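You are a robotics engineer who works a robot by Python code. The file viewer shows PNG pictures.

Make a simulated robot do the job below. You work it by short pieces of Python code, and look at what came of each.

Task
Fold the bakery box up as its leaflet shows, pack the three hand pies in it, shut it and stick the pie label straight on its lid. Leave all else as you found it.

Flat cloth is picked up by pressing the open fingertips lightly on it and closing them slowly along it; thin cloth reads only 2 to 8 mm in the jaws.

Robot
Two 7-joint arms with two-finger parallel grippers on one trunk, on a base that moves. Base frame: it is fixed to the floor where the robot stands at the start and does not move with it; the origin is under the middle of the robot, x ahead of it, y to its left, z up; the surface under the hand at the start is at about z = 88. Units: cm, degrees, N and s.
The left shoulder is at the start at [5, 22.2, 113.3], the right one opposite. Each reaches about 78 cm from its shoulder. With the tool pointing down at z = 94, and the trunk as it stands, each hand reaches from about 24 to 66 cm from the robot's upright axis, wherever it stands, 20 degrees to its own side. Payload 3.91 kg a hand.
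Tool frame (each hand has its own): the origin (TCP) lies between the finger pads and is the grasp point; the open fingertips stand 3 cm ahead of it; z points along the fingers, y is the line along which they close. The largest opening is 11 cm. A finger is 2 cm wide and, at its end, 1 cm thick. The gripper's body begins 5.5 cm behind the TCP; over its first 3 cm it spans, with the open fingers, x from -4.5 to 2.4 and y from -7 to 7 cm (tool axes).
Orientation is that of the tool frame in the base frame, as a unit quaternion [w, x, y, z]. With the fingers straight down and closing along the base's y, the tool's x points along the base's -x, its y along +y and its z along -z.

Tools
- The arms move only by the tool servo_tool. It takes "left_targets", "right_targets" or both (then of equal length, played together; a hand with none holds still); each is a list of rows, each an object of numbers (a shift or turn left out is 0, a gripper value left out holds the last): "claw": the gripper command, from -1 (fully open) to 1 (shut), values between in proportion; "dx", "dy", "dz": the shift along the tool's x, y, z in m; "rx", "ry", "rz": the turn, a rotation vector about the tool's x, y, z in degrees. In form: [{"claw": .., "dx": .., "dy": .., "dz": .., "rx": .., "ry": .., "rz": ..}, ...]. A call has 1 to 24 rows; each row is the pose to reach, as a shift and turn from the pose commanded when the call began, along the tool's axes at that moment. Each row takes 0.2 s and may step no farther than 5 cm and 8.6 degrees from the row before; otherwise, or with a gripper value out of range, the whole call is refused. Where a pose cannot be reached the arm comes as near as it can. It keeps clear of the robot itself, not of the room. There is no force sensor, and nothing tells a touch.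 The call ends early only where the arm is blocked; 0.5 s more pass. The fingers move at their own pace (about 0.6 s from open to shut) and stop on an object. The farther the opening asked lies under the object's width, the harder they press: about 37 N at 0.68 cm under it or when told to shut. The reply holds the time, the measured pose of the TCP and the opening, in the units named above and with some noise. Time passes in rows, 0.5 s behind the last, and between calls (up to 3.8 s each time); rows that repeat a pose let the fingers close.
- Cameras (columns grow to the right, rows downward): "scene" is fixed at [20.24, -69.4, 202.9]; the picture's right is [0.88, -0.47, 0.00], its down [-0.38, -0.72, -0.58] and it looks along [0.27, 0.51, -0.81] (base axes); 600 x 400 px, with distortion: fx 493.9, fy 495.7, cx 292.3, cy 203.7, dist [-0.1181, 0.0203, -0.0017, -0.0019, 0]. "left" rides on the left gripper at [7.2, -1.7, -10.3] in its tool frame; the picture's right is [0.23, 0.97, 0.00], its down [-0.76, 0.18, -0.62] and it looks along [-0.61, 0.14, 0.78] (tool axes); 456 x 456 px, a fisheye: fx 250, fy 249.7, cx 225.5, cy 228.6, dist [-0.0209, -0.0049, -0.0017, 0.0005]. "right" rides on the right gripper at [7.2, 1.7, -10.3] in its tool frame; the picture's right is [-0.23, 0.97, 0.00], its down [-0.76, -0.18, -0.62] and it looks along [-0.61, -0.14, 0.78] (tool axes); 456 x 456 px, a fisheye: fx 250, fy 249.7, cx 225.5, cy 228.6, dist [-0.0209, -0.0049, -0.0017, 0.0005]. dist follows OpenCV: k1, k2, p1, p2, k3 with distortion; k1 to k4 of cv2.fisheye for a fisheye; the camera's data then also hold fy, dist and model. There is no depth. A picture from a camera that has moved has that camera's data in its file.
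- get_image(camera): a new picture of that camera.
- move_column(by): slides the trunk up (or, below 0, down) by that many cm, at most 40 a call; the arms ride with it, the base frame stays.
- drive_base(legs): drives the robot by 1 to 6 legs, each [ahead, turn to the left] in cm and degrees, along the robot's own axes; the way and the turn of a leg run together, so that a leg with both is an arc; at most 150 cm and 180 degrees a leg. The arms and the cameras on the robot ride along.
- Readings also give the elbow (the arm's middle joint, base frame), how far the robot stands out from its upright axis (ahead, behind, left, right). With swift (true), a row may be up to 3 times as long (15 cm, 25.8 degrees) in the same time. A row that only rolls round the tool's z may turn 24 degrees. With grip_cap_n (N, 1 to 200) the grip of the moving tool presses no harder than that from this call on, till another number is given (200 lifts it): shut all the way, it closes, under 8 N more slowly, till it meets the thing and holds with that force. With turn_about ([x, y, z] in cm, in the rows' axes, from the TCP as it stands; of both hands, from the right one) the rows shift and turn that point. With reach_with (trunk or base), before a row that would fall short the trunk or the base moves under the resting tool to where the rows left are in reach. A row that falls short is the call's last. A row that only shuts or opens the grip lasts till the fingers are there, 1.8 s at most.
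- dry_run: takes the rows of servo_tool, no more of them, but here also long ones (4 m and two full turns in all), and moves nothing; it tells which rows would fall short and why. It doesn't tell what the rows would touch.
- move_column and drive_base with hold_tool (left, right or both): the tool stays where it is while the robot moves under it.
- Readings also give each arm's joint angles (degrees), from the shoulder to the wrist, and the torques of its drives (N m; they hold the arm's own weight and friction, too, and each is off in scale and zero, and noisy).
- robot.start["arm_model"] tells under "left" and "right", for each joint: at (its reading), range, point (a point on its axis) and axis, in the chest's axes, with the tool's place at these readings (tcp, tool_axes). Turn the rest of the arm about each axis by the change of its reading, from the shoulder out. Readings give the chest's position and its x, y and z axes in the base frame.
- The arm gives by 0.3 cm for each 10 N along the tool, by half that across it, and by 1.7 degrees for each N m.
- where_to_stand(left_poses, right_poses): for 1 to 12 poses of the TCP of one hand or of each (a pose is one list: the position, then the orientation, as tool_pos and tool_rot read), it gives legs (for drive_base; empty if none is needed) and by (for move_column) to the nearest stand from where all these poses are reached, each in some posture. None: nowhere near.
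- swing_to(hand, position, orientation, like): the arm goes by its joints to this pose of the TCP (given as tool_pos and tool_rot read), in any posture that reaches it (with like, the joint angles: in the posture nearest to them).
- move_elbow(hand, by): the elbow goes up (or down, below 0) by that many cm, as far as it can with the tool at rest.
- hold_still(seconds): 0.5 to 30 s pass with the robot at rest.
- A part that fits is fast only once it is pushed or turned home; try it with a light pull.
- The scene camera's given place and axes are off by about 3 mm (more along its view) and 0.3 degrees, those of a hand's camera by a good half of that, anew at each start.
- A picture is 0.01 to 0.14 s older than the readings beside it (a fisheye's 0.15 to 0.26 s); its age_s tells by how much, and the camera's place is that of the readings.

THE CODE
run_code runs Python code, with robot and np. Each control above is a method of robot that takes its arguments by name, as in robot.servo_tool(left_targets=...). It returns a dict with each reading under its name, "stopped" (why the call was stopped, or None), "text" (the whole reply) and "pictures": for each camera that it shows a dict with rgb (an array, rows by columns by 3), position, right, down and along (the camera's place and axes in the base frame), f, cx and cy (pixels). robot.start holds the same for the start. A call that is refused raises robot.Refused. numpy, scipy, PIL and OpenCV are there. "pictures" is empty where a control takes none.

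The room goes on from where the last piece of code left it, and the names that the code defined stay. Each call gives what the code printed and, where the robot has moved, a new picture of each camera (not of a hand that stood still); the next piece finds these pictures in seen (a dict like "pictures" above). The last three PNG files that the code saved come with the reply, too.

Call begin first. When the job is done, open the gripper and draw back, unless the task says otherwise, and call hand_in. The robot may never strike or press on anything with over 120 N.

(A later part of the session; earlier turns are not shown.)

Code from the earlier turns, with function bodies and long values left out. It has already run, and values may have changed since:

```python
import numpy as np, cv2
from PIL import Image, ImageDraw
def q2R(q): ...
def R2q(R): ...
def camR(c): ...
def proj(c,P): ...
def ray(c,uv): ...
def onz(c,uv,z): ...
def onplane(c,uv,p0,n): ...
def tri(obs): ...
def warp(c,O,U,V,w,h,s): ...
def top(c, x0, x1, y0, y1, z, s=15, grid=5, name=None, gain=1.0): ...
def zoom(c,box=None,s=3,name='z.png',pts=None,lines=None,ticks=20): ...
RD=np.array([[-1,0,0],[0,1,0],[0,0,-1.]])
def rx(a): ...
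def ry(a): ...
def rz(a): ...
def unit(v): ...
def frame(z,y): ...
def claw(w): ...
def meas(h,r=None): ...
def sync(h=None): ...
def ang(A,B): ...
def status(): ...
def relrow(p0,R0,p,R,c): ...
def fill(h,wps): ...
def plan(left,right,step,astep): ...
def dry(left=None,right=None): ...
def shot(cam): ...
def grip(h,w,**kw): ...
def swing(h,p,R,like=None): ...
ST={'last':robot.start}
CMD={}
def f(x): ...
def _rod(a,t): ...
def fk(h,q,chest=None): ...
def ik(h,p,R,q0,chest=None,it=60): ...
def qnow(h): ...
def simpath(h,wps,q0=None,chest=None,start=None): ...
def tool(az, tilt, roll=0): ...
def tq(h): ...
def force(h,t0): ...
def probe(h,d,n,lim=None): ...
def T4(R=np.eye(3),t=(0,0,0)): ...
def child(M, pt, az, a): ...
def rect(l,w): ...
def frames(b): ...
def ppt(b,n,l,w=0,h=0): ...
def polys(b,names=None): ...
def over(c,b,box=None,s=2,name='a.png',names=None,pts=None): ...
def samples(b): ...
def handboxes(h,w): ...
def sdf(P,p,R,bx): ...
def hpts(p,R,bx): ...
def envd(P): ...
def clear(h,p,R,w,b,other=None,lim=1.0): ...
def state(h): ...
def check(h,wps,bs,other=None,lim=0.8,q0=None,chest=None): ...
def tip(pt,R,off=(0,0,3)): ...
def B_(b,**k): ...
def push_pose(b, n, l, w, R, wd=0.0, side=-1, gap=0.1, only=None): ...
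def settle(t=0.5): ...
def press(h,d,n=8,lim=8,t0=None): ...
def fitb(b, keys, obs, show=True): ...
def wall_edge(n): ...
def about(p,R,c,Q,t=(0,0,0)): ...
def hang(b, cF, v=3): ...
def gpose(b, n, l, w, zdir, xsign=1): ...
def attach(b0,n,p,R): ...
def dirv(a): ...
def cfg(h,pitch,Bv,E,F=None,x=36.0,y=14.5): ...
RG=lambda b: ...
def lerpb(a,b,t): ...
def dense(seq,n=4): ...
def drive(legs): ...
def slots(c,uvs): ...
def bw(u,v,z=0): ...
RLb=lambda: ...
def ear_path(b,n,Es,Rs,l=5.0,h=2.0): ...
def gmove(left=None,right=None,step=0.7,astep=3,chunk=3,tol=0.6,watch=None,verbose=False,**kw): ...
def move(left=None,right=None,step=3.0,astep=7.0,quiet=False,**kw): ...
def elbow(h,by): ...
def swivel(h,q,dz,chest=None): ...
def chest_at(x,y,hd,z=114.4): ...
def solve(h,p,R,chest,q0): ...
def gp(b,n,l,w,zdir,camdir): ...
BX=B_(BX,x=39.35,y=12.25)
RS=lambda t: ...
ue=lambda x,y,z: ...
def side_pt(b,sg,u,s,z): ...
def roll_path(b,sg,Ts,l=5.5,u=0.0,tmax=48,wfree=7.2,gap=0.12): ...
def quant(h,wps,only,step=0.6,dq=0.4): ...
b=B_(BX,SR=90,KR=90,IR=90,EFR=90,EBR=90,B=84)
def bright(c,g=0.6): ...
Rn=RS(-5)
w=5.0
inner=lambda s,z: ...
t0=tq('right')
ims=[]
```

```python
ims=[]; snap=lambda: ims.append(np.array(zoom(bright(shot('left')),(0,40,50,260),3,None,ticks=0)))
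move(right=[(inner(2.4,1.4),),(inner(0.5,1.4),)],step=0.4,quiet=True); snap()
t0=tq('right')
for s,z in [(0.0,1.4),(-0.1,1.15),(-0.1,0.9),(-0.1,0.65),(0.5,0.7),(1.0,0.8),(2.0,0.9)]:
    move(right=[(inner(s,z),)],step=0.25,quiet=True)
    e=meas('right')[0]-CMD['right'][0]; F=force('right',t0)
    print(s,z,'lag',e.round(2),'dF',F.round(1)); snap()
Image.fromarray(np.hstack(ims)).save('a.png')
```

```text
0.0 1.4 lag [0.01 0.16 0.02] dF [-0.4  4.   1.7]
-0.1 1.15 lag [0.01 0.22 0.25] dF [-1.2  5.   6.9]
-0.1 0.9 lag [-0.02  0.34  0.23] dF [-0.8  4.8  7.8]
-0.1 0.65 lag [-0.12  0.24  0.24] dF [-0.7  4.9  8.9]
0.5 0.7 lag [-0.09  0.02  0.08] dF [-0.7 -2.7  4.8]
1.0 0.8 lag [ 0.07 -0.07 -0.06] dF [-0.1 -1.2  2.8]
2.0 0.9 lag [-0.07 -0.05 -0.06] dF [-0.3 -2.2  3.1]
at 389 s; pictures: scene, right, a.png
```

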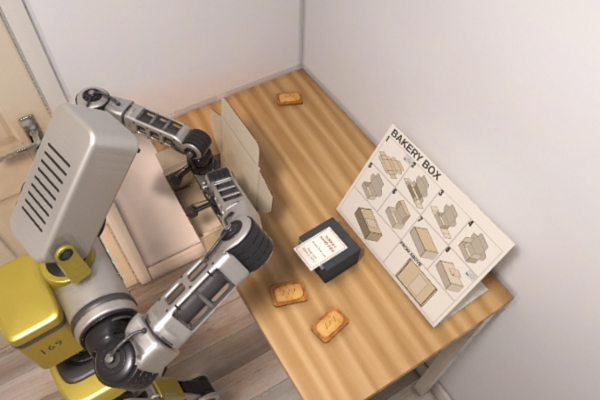

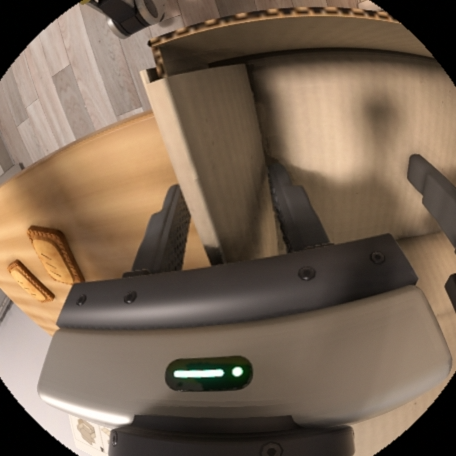

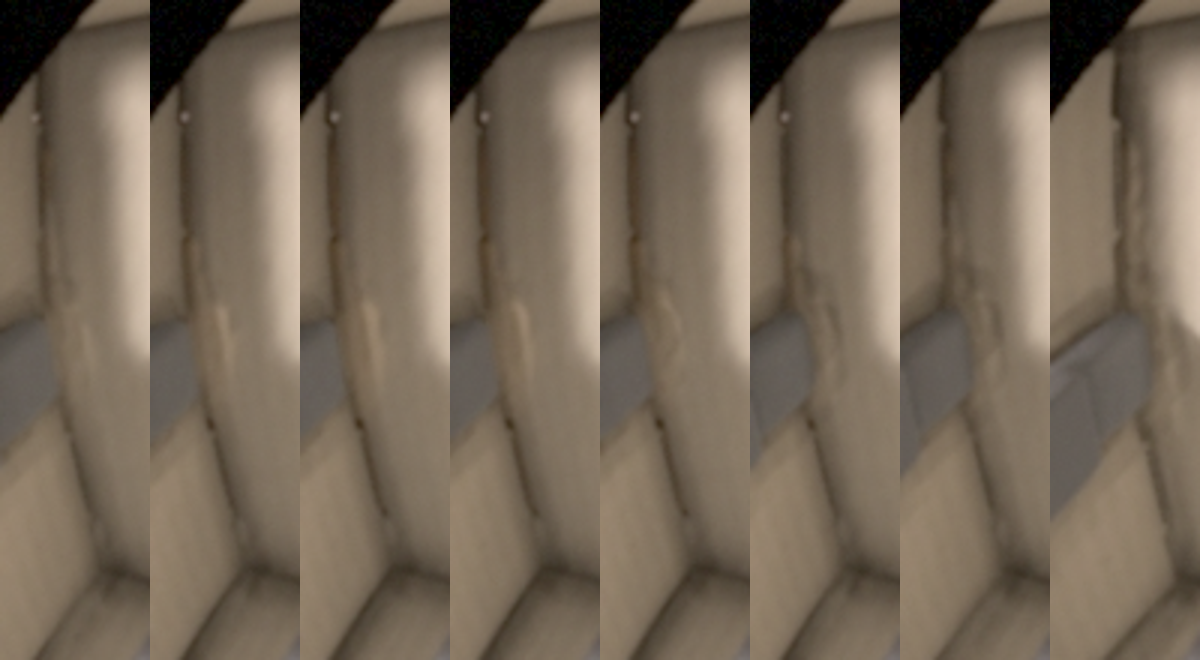

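```python
BX=B_(BX,y=BX['y']-0.3)
ims=[]; sc=[]
def snap2():
    ims.append(np.array(zoom(bright(shot('left')),(0,40,50,260),3,None,ticks=0)))
    sc.append(np.array(zoom(shot('scene'),(232,125,282,215),3,None,ticks=0)))
pe=side_pt(BX,-1,0,0.42,4.9)
move(right=[(CMD['right'][0]+[0,0,0.8],),(pe+[0,0.3,0],RS(0),2.6),(pe,None,1.3)],step=0.4,astep=2,quiet=True)
grip('right',0,grip_cap_n=25); t0=tq('right'); snap2()
def rep(tag):
    print(tag,'lag',(meas('right')[0]-CMD['right'][0]).round(2),'dF',force('right',t0).round(1),'w',ST['last']['right_gripper_width'],'ang %.1f'%ang(meas('right')[1],CMD['right'][1])); snap2()
for dz in (0.3,0.3):
    move(right=[(CMD['right'][0]+[0,0,-dz],)],quiet=True); rep('down')
ctop=side_pt(BX,-1,0,0.42,7.5)
for a in (2,2):
    move(right=[about(*CMD['right'],ctop,rx(-a))],quiet=True); rep('tilt')
move(right=[(CMD['right'][0]+[0,0,-0.3],)],quiet=True); rep('down')
Image.fromarray(np.vstack([np.hstack(ims),np.hstack(sc)])).save('a.png')
```

```text
right width 0.88
down lag [-0.05 -0.29  0.33] dF [-0.6  0.9  7.2] w 0.87 ang 0.3
down lag [-0.05 -0.29  0.63] dF [-1.1 -0.3 13.4] w 0.87 ang 0.3
tilt lag [-0.05 -0.18  0.63] dF [-1.1  2.8 11.5] w 0.88 ang 1.5
tilt lag [-0.05 -0.05  0.61] dF [-1.5  5.  10.7] w 0.96 ang 2.5
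down lag [-0.05 -0.05  0.91] dF [-2.6  2.6 19.8] w 0.96 ang 2.4
at 395 s; pictures: scene, right, a.png
```

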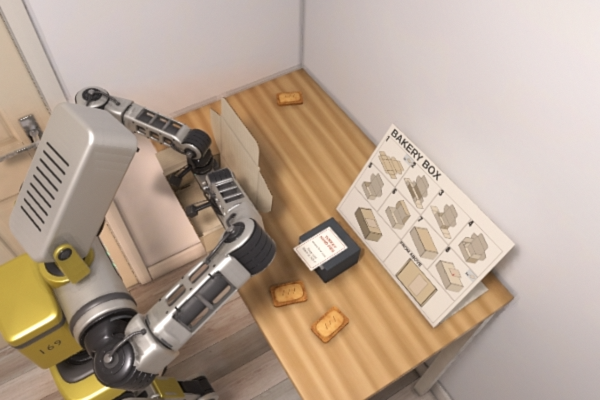

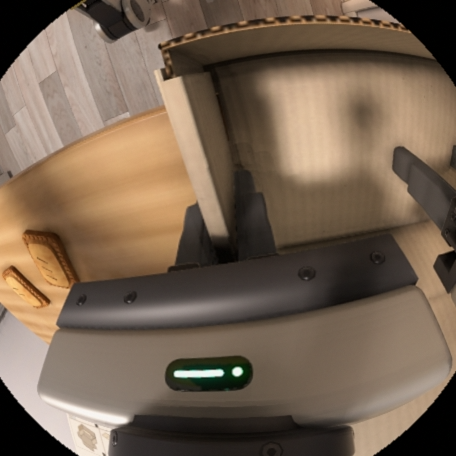

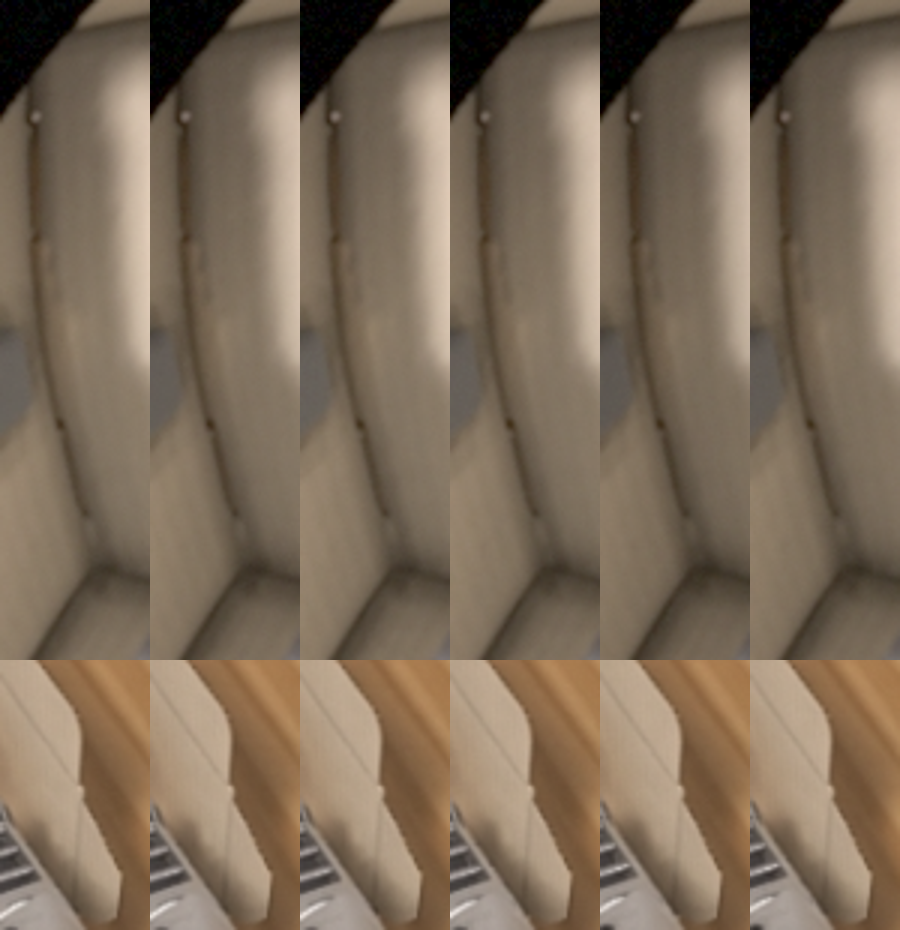

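```python
ims=[]; sc=[]
move(right=[(pe+[0,-0.25,-0.15],RS(0))],astep=2,quiet=True); rep('neutral')
for w in (1.3,1.8,2.4,3.2):
    move(right=[(None,None,w),(None,None,w)],quiet=True); rep('open')
Image.fromarray(np.hstack(ims)).save('a.png')
```

```text
neutral lag [-0.05 -0.04  0.16] dF [0.5 7.3 2.1] w 0.88 ang 0.3
open lag [-0.07 -0.17  0.01] dF [-0.2  5.7  2.5] w 1.34 ang 0.3
open lag [-0.09 -0.18  0.01] dF [ 0.   8.  -1.3] w 1.86 ang 0.4
open lag [-0.04 -0.17  0.  ] dF [-0.7  6.6  0.6] w 2.34 ang 0.5
open lag [-0.08 -0.18 -0.03] dF [0.3 5.8 0.4] w 3.17 ang 0.2
at 399 s; pictures: scene, right, a.png
```

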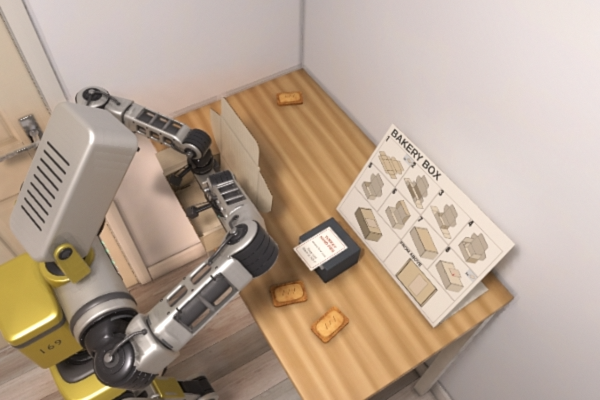

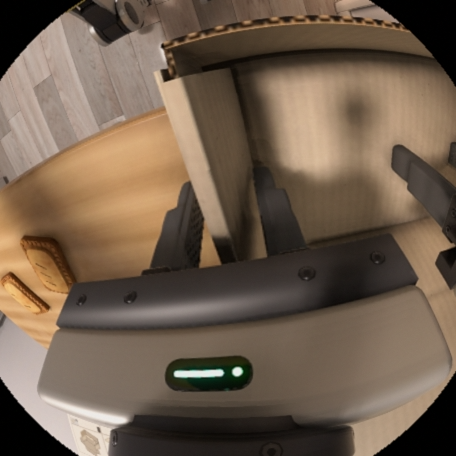

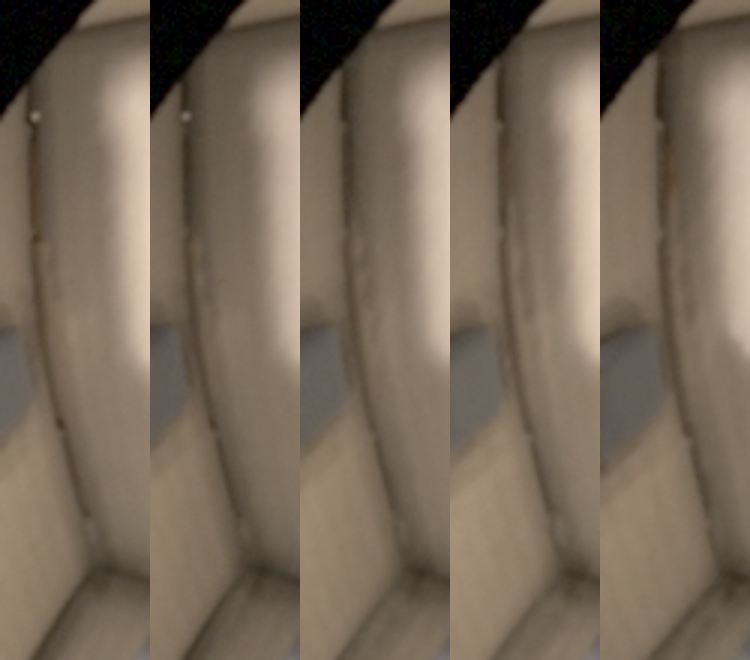

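```python
move(right=[(pe+[0,0.05,0],None,2.2),(None,None,1.7),(None,None,1.2),(None,None,1.2)],quiet=True,grip_cap_n=25)
BX=B_(BX,SR=89,KR=88,IR=90,EFR=90,EBR=90,B=83,F=84)
c0=shot('right')
Rt=tool(-50,25)
AL=[(CMD['left'][0]+[0,0,2],),(CMD['left'][0]+[0,0,12],None,0),([34,17,104],rz(60)@RD),([29,16,103],Rt),(push_pose(B_(BX,F=72),'F',6.6,-3,Rt),)]
PW=[(push_pose(B_(BX,F=a),'F',6.6,-3,Rt,gap=0.15),) for a in (82,86,89,92)]
q=check('left',AL+PW,BX)
move(left=AL,step=2.5,quiet=True)
ims=[np.array(zoom(bright(shot('right')),(150,10,260,120),3,None,ticks=0))]
for w in PW:
    move(left=[w],step=0.4,quiet=True); print((meas('left')[0]-CMD['left'][0]).round(2))
    ims.append(np.array(zoom(bright(shot('right')),(150,10,260,120),3,None,ticks=0)))
move(left=[AL[-1]],step=0.5,quiet=True); ims.append(np.array(zoom(bright(shot('right')),(150,10,260,120),3,None,ticks=0)))
Image.fromarray(np.vstack([np.hstack(ims[:3]),np.hstack(ims[3:])])).save('a.png')
```

```text
0 [39.5 16.8 92.3]  [  90   53  -99  109  -93   82 -129] el [ 19  37 116] {}
1 [ 39.5  16.8 102.3]  [ 100   53  -93  108  -82   93 -129] el [ 19  37 119] {}
2 [ 34.  17. 104.]  [105  60 -93 121 -79  95 -66] el [ 16  39 120] {}
3 [ 29.  16. 103.]  [103  85 -92 140 -81  71  -2] el [  3  42 117] {}
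4 [27.4 15.5 96.7]  [  94   88 -100  144  -94   61   -1] el [  2  42 116] {}
5 [28.4 15.6 97.2]  [ 95  86 -99 142 -93  62  -1] el [  3  42 116] {'f-:F': 0.4}
6 [28.9 15.6 97.4]  [ 95  85 -99 141 -93  62  -1] el [  3  42 116] {'f+:F': 0.7, 'f-:F': -0.0}
7 [29.2 15.6 97.5]  [ 95  85 -99 141 -92  62  -1] el [  4  42 116] {'f+:F': 0.4, 'f-:F': -0.1}
8 [29.6 15.6 97.6]  [ 95  84 -99 140 -92  62  -1] el [  4  42 116] {'f+:F': 0.0, 'f-:F': -0.4}
[-0.05  0.01  0.02]
[-0.14  0.18  0.07]
[-0.05  0.13  0.03]
[-0.02 -0.01  0.07]
at 412 s; pictures: scene, right, left, a.png
```

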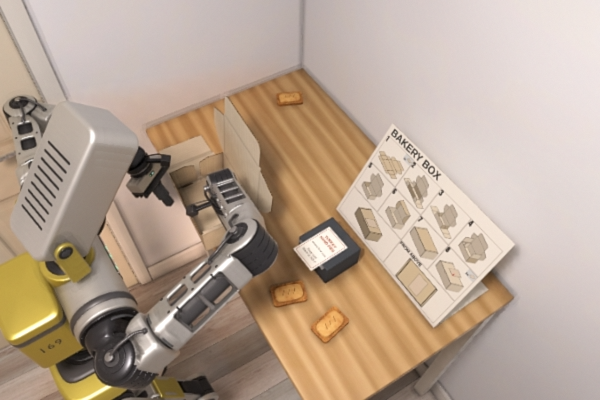

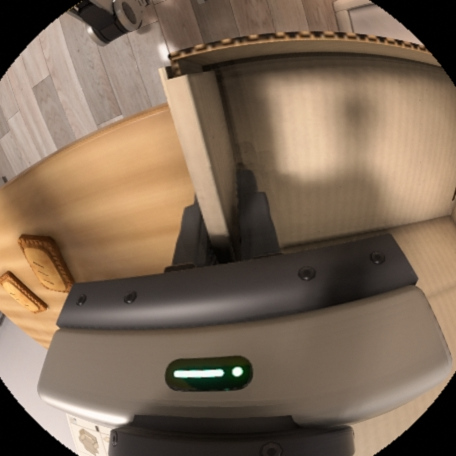

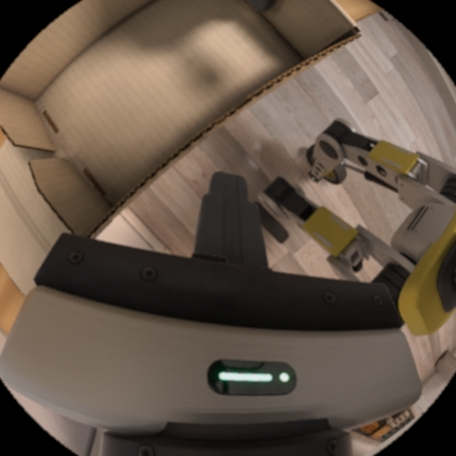

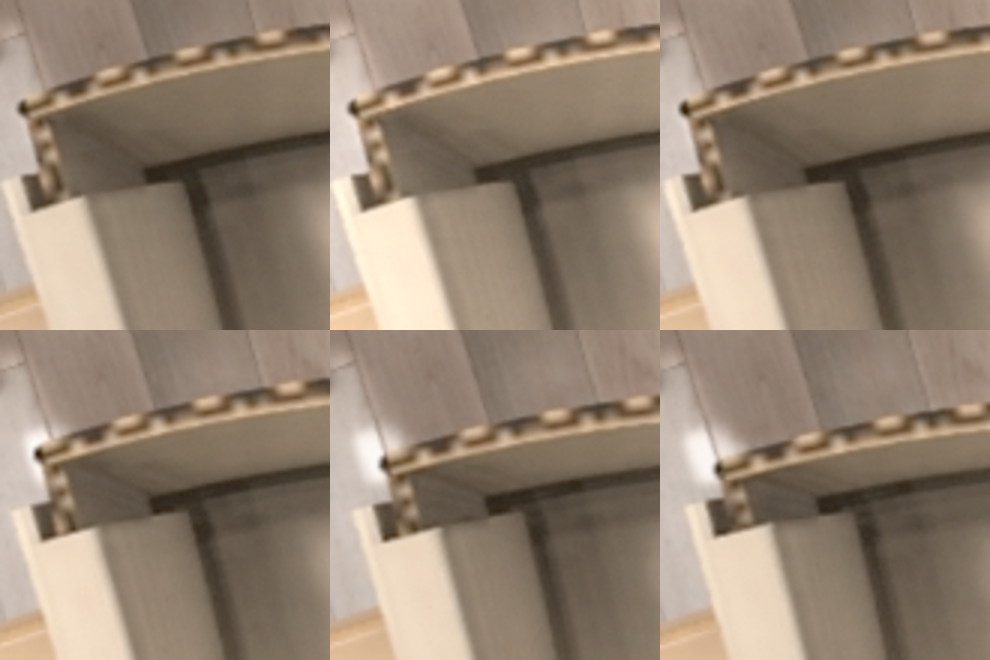

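```python
BX=B_(BX,F=88)
Rt=tool(-80,62)
AL=[([29,16,105],),([36,24,112],tool(-60,45)),([44,29,116],Rt),([53.5,29,116],),(push_pose(B_(BX,B=77),'T',3.5,7,Rt),)]
PW=[(push_pose(B_(BX,B=a),'T',3.5,7,Rt,gap=0.15),) for a in (83,87,91,95)]
q=check('left',AL+PW,BX,lim=1.5)
```

```text
0 [ 29.  16. 105.]  [100  84 -84 139 -77  74  -1] el [  4  42 117] {}
1 [ 36.  24. 112.]  [100  87 -82 111 -53  72 -42] el [  3  42 117] {}
2 [ 44.  29. 116.]  [ 97  65 -82  66 -31  94 -76] el [ 14  40 118] {}
3 [ 53.5  29.  116. ] IKERR 0.1 [ 99  31 -84   8 -36 112 -91] el [ 27  29 121] {}
4 [ 53.3  22.1 114.9]  [ 95  46 -82  49 -33  89 -77] el [ 22  35 118] {}
5 [ 50.6  22.  115.5]  [ 96  52 -82  60 -33  86 -74] el [ 20  37 118] {'f+:T': -0.5, 'f-:T': 0.5}
6 [ 48.8  21.9 115.7]  [ 96  56 -82  67 -33  84 -72] el [ 18  38 118] {'f+:T': 0.6, 'f-:T': -0.2}
7 [ 47.   21.8 115.8]  [ 96  60 -81  73 -32  83 -70] el [ 16  39 118] {'f-:T': 1.4}
8 [ 45.2  21.8 115.8]  [ 96  64 -81  78 -32  82 -69] el [ 14  40 118] {}
at 412 s; pictures: none, as the robot has not moved
```

```python
AL[2]=([44,27.5,116],Rt); AL[3]=([53.3,27.5,116],)
move(right=[(None,None,0.8),(None,None,0.8)],quiet=True,grip_cap_n=6)
move(left=AL,step=2.5,quiet=True)
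ims=[]
for w in PW:
    move(left=[w],step=0.5,quiet=True)
    ims.append(np.array(zoom(shot('scene'),(195,85,285,235),3,None,ticks=0,lines=list(polys(B_(BX,B=90),['B','L']).values()))))
Image.fromarray(np.hstack(ims)).save('a.png'); status()
```

```text
left p [ 45.05  21.87 115.84] err [-0.18  0.09  0.02] ang 0.3 w 0.0 q [98.9, 64.2, -85.9, 78.0, -30.2, 80.9, -70.3] elb [14.23, 39.92, 118.21]
right p [39.73  0.7  93.16] err [-0.02  0.02  0.06] ang 0.6 w 0.89 q [109.1, -3.0, -119.9, 86.5, -66.5, 62.3, -97.5] elb [35.44, -24.84, 124.72]
t 422.9 chest [0.12, -10.06, 116.0] stopped None
at 423 s; pictures: scene, right, left, a.png
```

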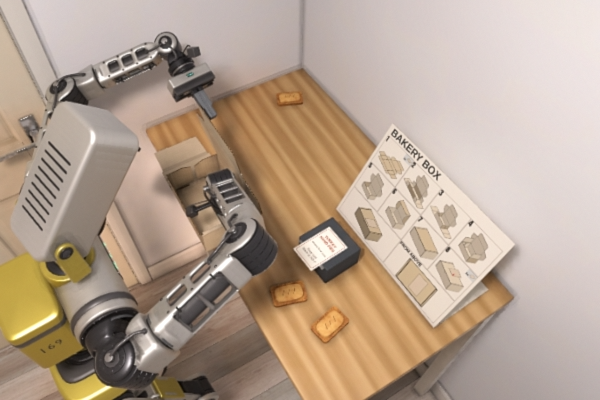

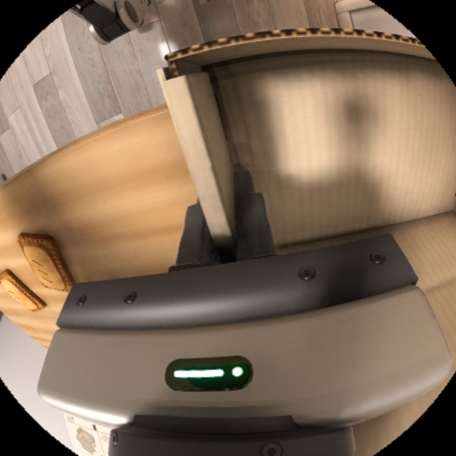

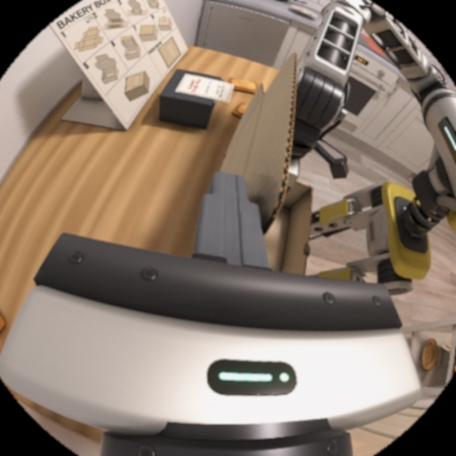

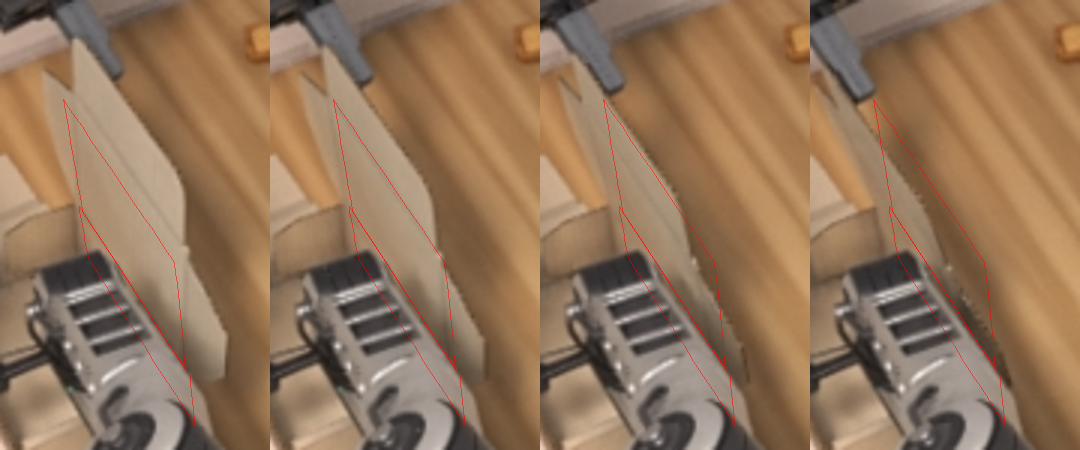

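```python
ims=[]; sn=lambda: ims.append(np.array(zoom(bright(shot('right')),(150,30,290,260),2,None,ticks=0)))
move(right=[(None,None,1.4),(None,None,1.8),(None,None,1.8),(None,None,1.8)],quiet=True,grip_cap_n=25); sn()
a=np.array(zoom(shot('scene'),(195,85,285,235),3,None,ticks=0,lines=list(polys(B_(BX,B=90),['B','L']).values())))
grip('right',0,grip_cap_n=30); sn()
for w in (1.4,2.0,3.0):
    move(right=[(None,None,w),(None,None,w)],quiet=True); sn()
Image.fromarray(np.hstack(ims)).save('a.png'); Image.fromarray(a).save('b.png')
```

```text
right width 0.85
at 428 s; pictures: scene, right, a.png, b.png
```

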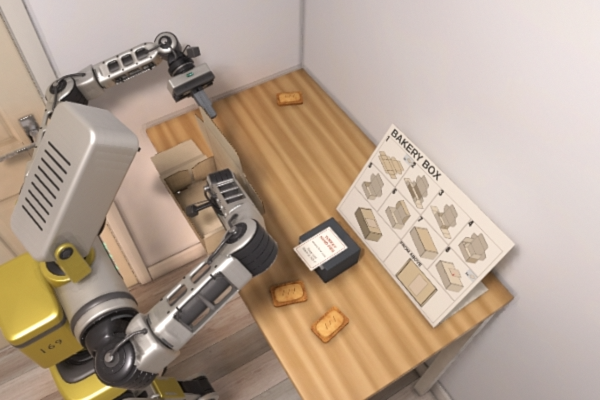

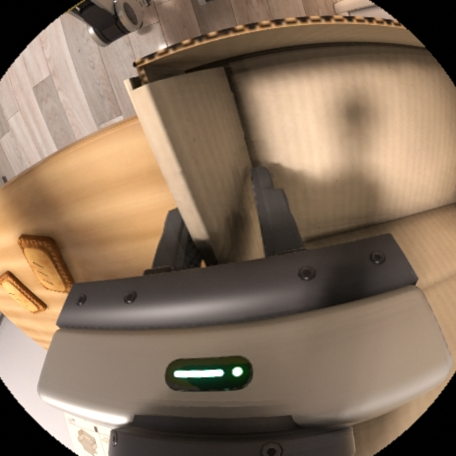

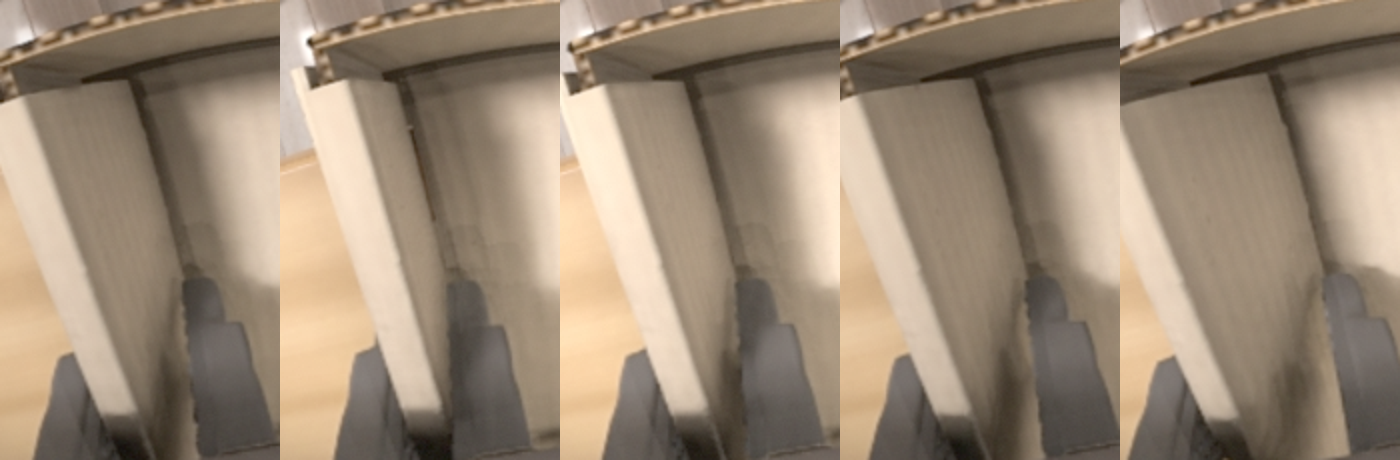

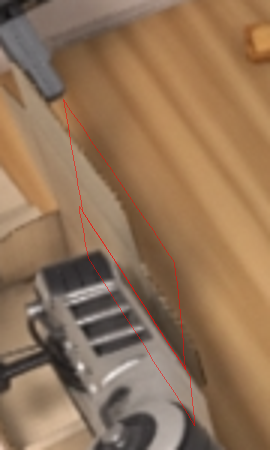

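```python
move(left=[AL[4],AL[3],([50,29,119],),([40,27,118],tool(-60,45))],step=2,quiet=True)
move(right=[(CMD['right'][0]+[0,0.3,0.5],None,5.0),(CMD['right'][0]+[0,0.6,2],None,8.0),(CMD['right'][0]+[0,0.6,4],None,11.0),(CMD['right'][0]+[0,0.3,9],),(CMD['right'][0]+[-1,0,14],)],step=0.8,quiet=True)
cr=shot('right')
move(right=[([34,-10,108],rz(-90)@RD)],left=[([36,18,116],tool(-50,30))],quiet=True)
drive([[-16,0]])
Rv=tool(25,80)
pv=np.array([19,0,99.5])-Rv@np.array([7.2,1.7,-10.3]); print(pv)
q=check('right',[([22,-8,104],tool(30,40)),(pv+[-3,-2,2],Rv),(pv,)],BX,lim=3)
zoom(cr,(60,0,400,280),2.4,'a.png')
```

```text
None [-15.24, -12.18, 6.8]
left p [ 20.34  16.26 116.  ] err [0. 0. 0.] ang 0.0 w 0.0 q [120.6, 73.3, -91.4, 116.9, -63.9, 80.8, -8.8] elb [-7.47, 39.5, 121.35]
right p [ 18.47 -11.8  108.09] err [0. 0. 0.] ang 0.0 w 10.99 q [144.7, 13.6, -125.9, 113.2, -41.4, 61.4, -14.7] elb [10.66, -36.46, 139.58]
t 441.7 chest [-15.32, -11.95, 116.33] stopped None
[26.34157338  5.29917435 90.62080795]
0 [ 22.  -8. 104.]  [ 168  -19 -146  132   15  -12    2] el [ -1 -22 143] {}
1 [23.3  3.3 92.6]  [ 100  -23 -140  107   15  -95  -33] el [ 17 -18 119] {}
2 [26.3  5.3 90.6]  [  95  -23 -142   97   13  -88  -35] el [ 18 -18 117] {'f+:floor': 1.1, 'f+:F': 0.2, 'f+:EFR': 0.5, 'f+:SR': 0.8, 'f+:IR': 0.6, 'f+:table': 2.4}
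at 442 s; pictures: scene, right, left, a.png
```

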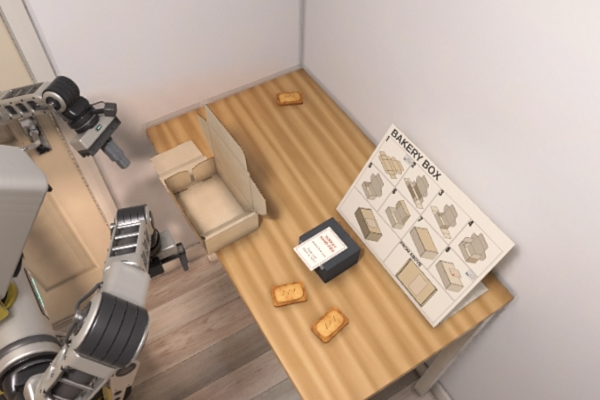

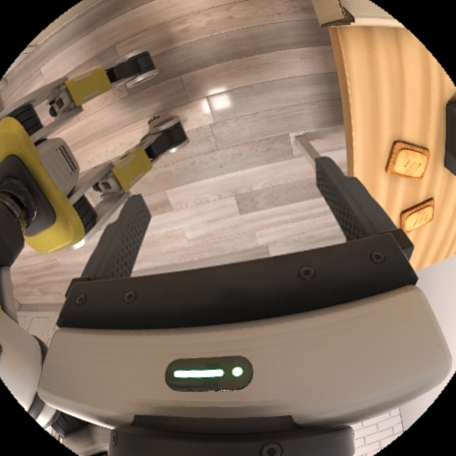

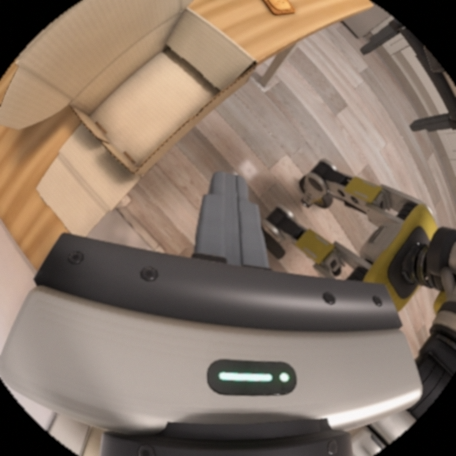

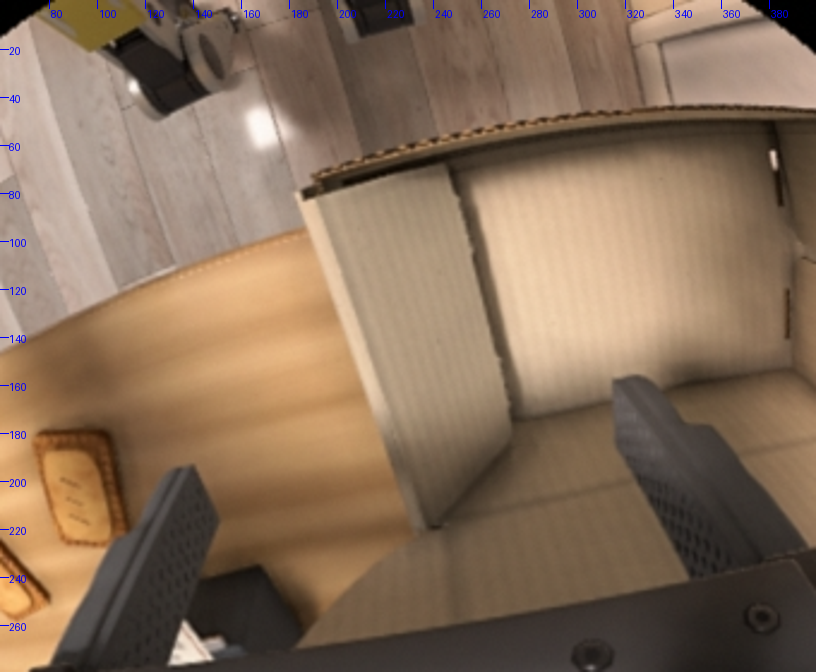

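```python
elbow('right',-22)
Rv=tool(22,86)
pv=np.array([18.5,0,98.5])-Rv@np.array([7.2,1.7,-10.3]); print(pv)
WV=[([21,-6,102],tool(40,45),0.0),(pv+[-3,-2,2],Rv),(pv,)]
q=check('right',WV,BX,lim=3)
move(right=WV)
cr=shot('right'); zoom(bright(cr,0.75),(230,20,400,230),5,'a.png',ticks=10)
```

```text
right elbow [21.59, -38.94, 118.07] [92.8, 21.5, -70.6, 112.9, -79.2, 107.7, 10.3] None
[26.92422424  5.23711659 90.59904716]
0 [ 21.  -6. 102.]  [  77   26  -80  135 -138   87   71] el [ 20 -41 110] {}
1 [23.9  3.2 92.6] IKERR 1.1 [  98  -23 -139  105 -164  100  145] el [ 17 -17 118] {}
2 [26.9  5.2 90.6] IKERR 1.9 [  95  -23 -140   96 -164   92  143] el [ 18 -17 117] {'f+:floor': 2.3, 'f+:F': 1.7, 'f-:floor': 2.6, 'f-:F': 2.1}
left p [ 20.34  16.25 116.03] err [ 0.   -0.01  0.03] ang 0.2 w 0.0 q [120.8, 73.2, -91.2, 116.7, -63.8, 81.0, -8.7] elb [-7.2, 39.48, 121.66]
right p [23.91  2.33 93.38] err [-3.01 -2.91  2.78] ang 3.6 w 0.0 q [100.4, -23.3, -140.5, 107.9, -163.7, 98.0, 147.6] elb [16.94, -17.47, 119.47]
t 447.5 chest [-15.29, -11.91, 116.2] stopped None
at 447 s; pictures: scene, right, a.png
```

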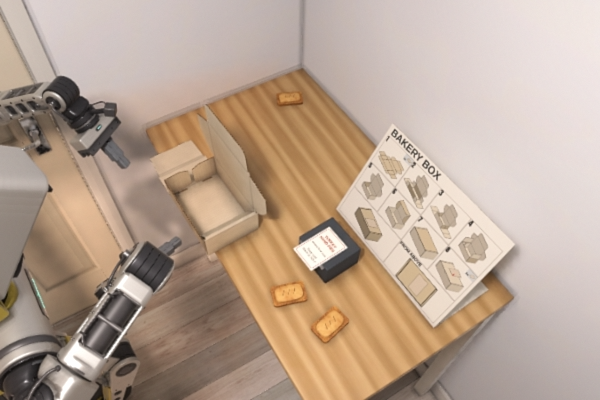

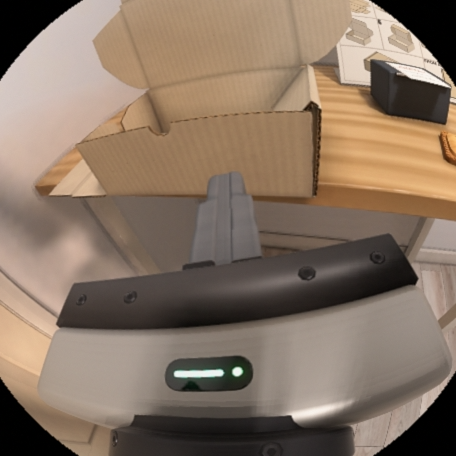

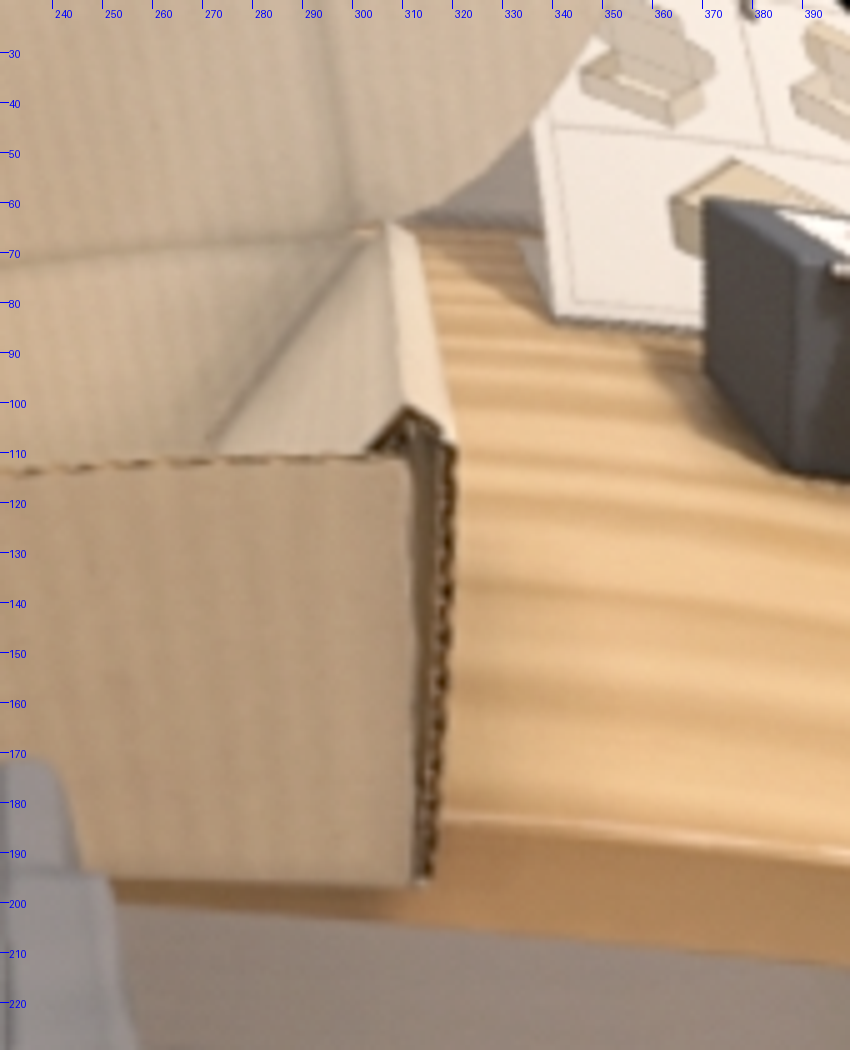

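```python
settle(0.5); sync('right'); cr=shot('right')
obs=[(cr,(314.5,196),'floor',(-7.75,-11.8)),(cr,(311,111.5),'F',(7.85,11.5)),(cr,(79,143.5),'F',(7.85,-11.5)),(cr,(107,195),'floor',(-7.7,11.6)),(cr,(307,64),'K'+'R',(0.7,7.3))]
cs=shot('scene')
b4=fitb(B_(BX,SR=87,KR=58,IR=88,B=89),['x','y','yaw','F'],obs)
M=frames(b4)['floor'][0]
im=warp(bright(cr,0.75),(M@[-7.4,-8,10,1])[:3],-M[:3,1],-M[:3,2],6,5,130)
im=Image.fromarray(im); d=ImageDraw.Draw(im,'RGBA')
for k in range(7): d.line([(k*130,0),(k*130,650)],fill=(0,0,255,70)); d.text((k*130+2,2),'v=%d'%(-8-k),fill=(255,0,0,255))
for k in range(6): d.line([(0,k*130),(780,k*130)],fill=(0,0,255,70)); d.text((2,k*130+12),'z=%d'%(10-k),fill=(255,0,0,255))
im.save('a.png'); over(cr,b4,(40,0,400,230),2.5,'b.png')
```

```text
{'x': 38.9, 'y': 10.84, 'yaw': 4.85, 'F': 87.1} res [ 1.   0.6 -0.9 -1.9 -2.3 -0.3  1.2 -0.2  0.9  0.4]
at 448 s; pictures: scene, a.png, b.png
```

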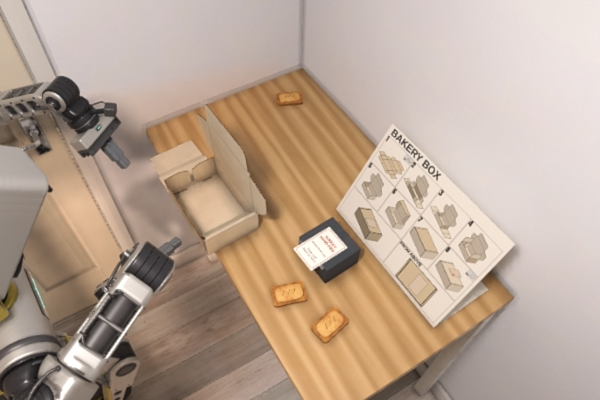

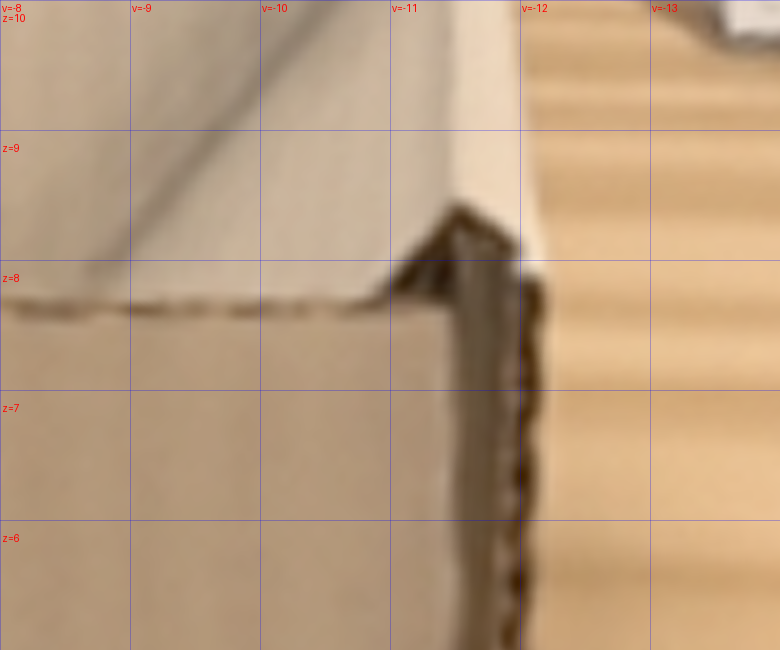

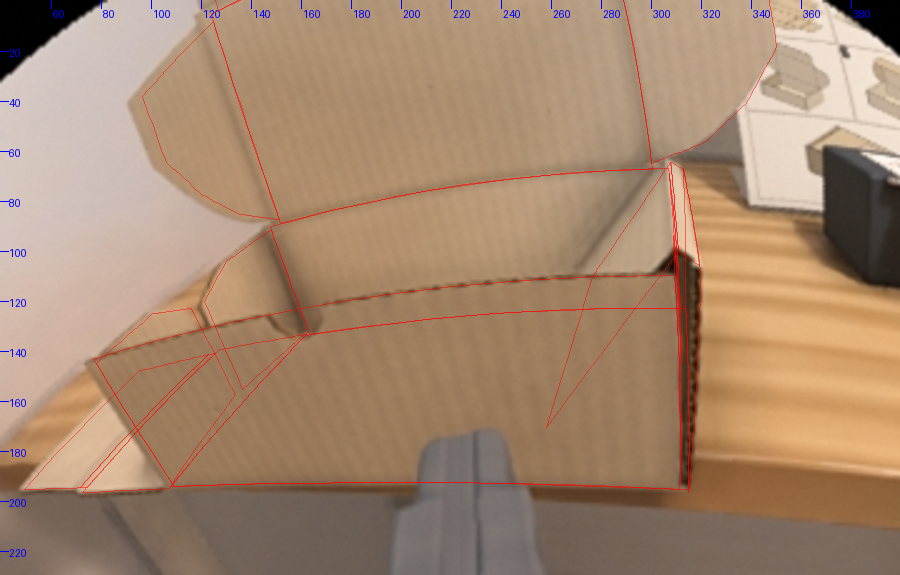

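```python
BX=B_(b4,SR=87.5,KR=56,IR=86,B=89,L=0,EFL=88,EBL=86)
move(right=[([21,-6,102],tool(50,45)),([22,-9,108],tool(85,5))],quiet=True)
move(left=[([21,15,112],tool(-70,30))],quiet=True)
drive([[15,0]])
cl=shot('left'); cr=shot('right'); over(cl,BX,(0,0,456,260),2,'a.png')
Rp=tool(90+BX['yaw'],0); Rq=tool(-90+BX['yaw'],40)
ptop=tip(side_pt(BX,-1,0,0.95,8.7),Rp)
def lowp(s,z=1.1): return tip(side_pt(BX,-1,0,s,z+0.0),Rq,(1,0,3))
print(clear('left',lowp(0.9,2.0),Rq,0,B_(BX,KR=85,IR=95),(ptop,Rp,0),lim=2))
q=check('left',[([38,15,106],Rq),(lowp(6.5,2.2),),(lowp(0.9,2.0),)],BX,other=(ptop,Rp,0))
q=check('right',[(ptop+[0,0,4],Rp),(ptop,)],BX,other=(lowp(0.9,2),Rq,0))
```

```text
None [0.34, -9.66, 6.8]
left p [ 36.12  16.97 111.86] err [0. 0. 0.] ang 0.0 w 0.0 q [112.4, 70.8, -92.0, 113.4, -59.6, 78.9, -31.9] elb [9.61, 41.27, 120.7]
right p [ 36.24  -5.07 103.88] err [0. 0. 0.] ang 0.0 w 0.0 q [156.2, -1.8, -146.0, 127.8, -111.5, 0.4, 85.3] elb [20.74, -28.08, 142.86]
t 453.8 chest [-0.01, -10.01, 116.29] stopped None
{'f+:floor': 0.7, 'f+:EFR': 0.6, 'f+:EBR': 0.8, 'f+:SR': 1.0, 'f+:IR': 0.3, 'f+:table': 0.8, 'f-:floor': 0.7, 'f-:EFR': 0.8, 'f-:EBR': 0.6, 'f-:SR': 1.0, 'f-:IR': 0.3, 'f-:table': 0.8, 'wrist:other_cam': 0.7, 'cam:other_f+u': -0.3, 'cam:other_f-u': -0.3, 'cam:other_body': -1.2, 'cam:other_bump': 2.9, 'cam:other_wrist': 2.8, 'cam:other_cam': 0.9}
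0 [ 38.  15. 106.]  [100  68 -94 108 -52  70 -57] el [ 12  41 118] {}
1 [39.1  8.3 92.1]  [  85   57 -103  107  -63   48  -58] el [ 17  39 114] {'cam:other_cam': -0.8}
2 [39.6  2.7 91.9]  [  86   49 -105  108  -68   43  -48] el [ 21  36 114] {'f+:floor': 0.7, 'f+:EFR': 0.6, 'f+:EBR': 0.8, 'f+:IR': -0.5, 'f-:floor': 0.7, 'f-:EBR': 0.6, 'f-:IR': -0.5, 'wrist:other_cam': 0.7, 'cam:other_f+u': -0.3, 'cam:other_f-u': -0.3, 'cam:other_body': -1.2, 'cam:other_cam': 0.9}
0 [ 39.8   0.1 103.9] IKERR 5.5 [ 158  -23 -147  101 -164  -40  120] el [ 18 -18 141] {'f+:other_cam': -0.7, 'f-:other_cam': -0.3, 'body:other_cam': 0.9}
1 [39.8  0.1 99.9] IKERR 6.0 [ 154  -23 -147  104 -164  -33  119] el [ 19 -17 140] {'f+:KR': 0.4, 'f+:IR': 0.4, 'f+:other_cam': -0.3, 'f-:KR': 0.4, 'f-:IR': 0.4, 'f-:other_cam': -0.3, 'body:other_cam': -1.2, 'cam:other_wrist': 0.7, 'cam:other_cam': 0.9}
at 454 s; pictures: scene, right, left, a.png
```

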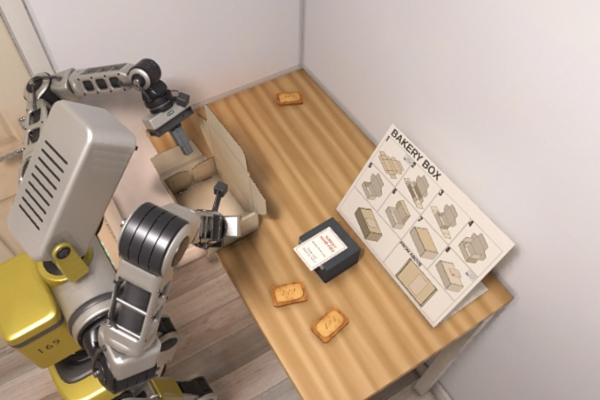

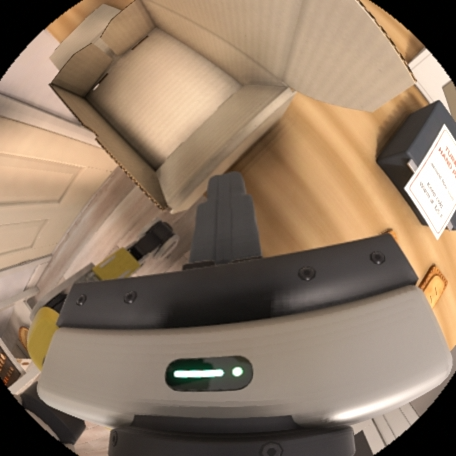

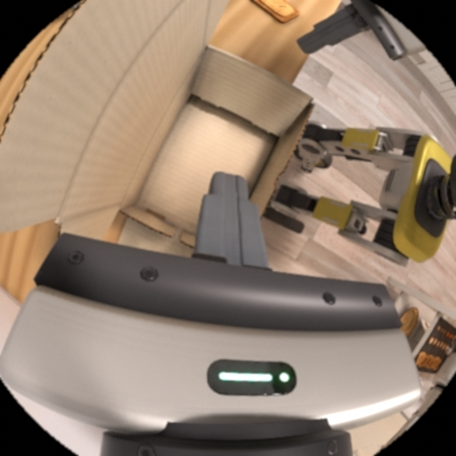

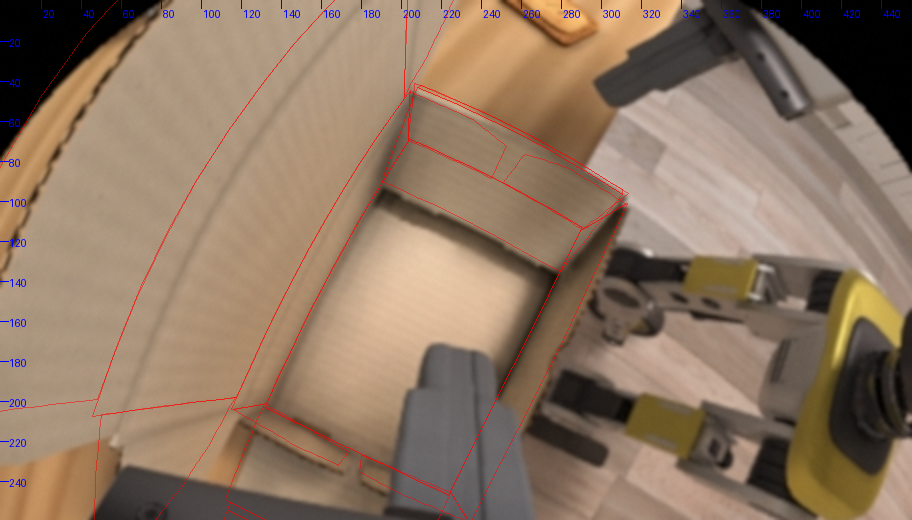

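```python
guard2=r'''
if '_move1' not in globals(): _move1=move
def move(left=None,right=None,step=3.0,astep=7.0,quiet=False,force_ok=False,**kw):
    for h,w in (('left',left),('right',right)):
        if w is not None and not force_ok:
            q=qnow(h); em=0
            for p,R,g in plan(w if h=='left' else None,w if h=='right' else None,3,7)[h]:
                q,e,el=ik(h,p,R,q); em=max(em,e)
            if em>0.6: raise RuntimeError('%s: my IK falls short by %.1f'%(h,em))
    r=_move1(left,right,step,astep,quiet,**kw)
    ex=[l for l in r['text'].split('\n') if 'short' in l or 'reach' in l]
    if ex:
        print('!!',ex); status(); raise RuntimeError('short')
    return r
'''
open('guard2.py','w').write(guard2); exec(guard2)
swing('right',[36,-8,108],rz(-20)@RD,like=[105,30,-85,105,-70,90,-100])
cr=shot('right'); cl=shot('left')
zoom(bright(cr,0.8),(180,0,456,260),3,'a.png'); zoom(bright(cl,0.8),(90,20,330,260),3,'b.png')
```

```text
left p [ 36.11  16.97 111.87] err [-0.01  0.    0.01] ang 0.0 w 0.0 q [112.4, 70.8, -92.0, 113.4, -59.5, 78.9, -31.9] elb [9.61, 41.27, 120.7]
right p [ 36.09  -7.9  108.01] err [0.09 0.1  0.01] ang 0.3 w 0.0 q [119.6, 19.5, -101.6, 105.9, -63.6, 82.0, -71.4] elb [33.51, -36.61, 130.09]
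t 457.2 chest [-0.02, -10.01, 116.28] stopped None
at 457 s; pictures: scene, right, a.png, b.png
```

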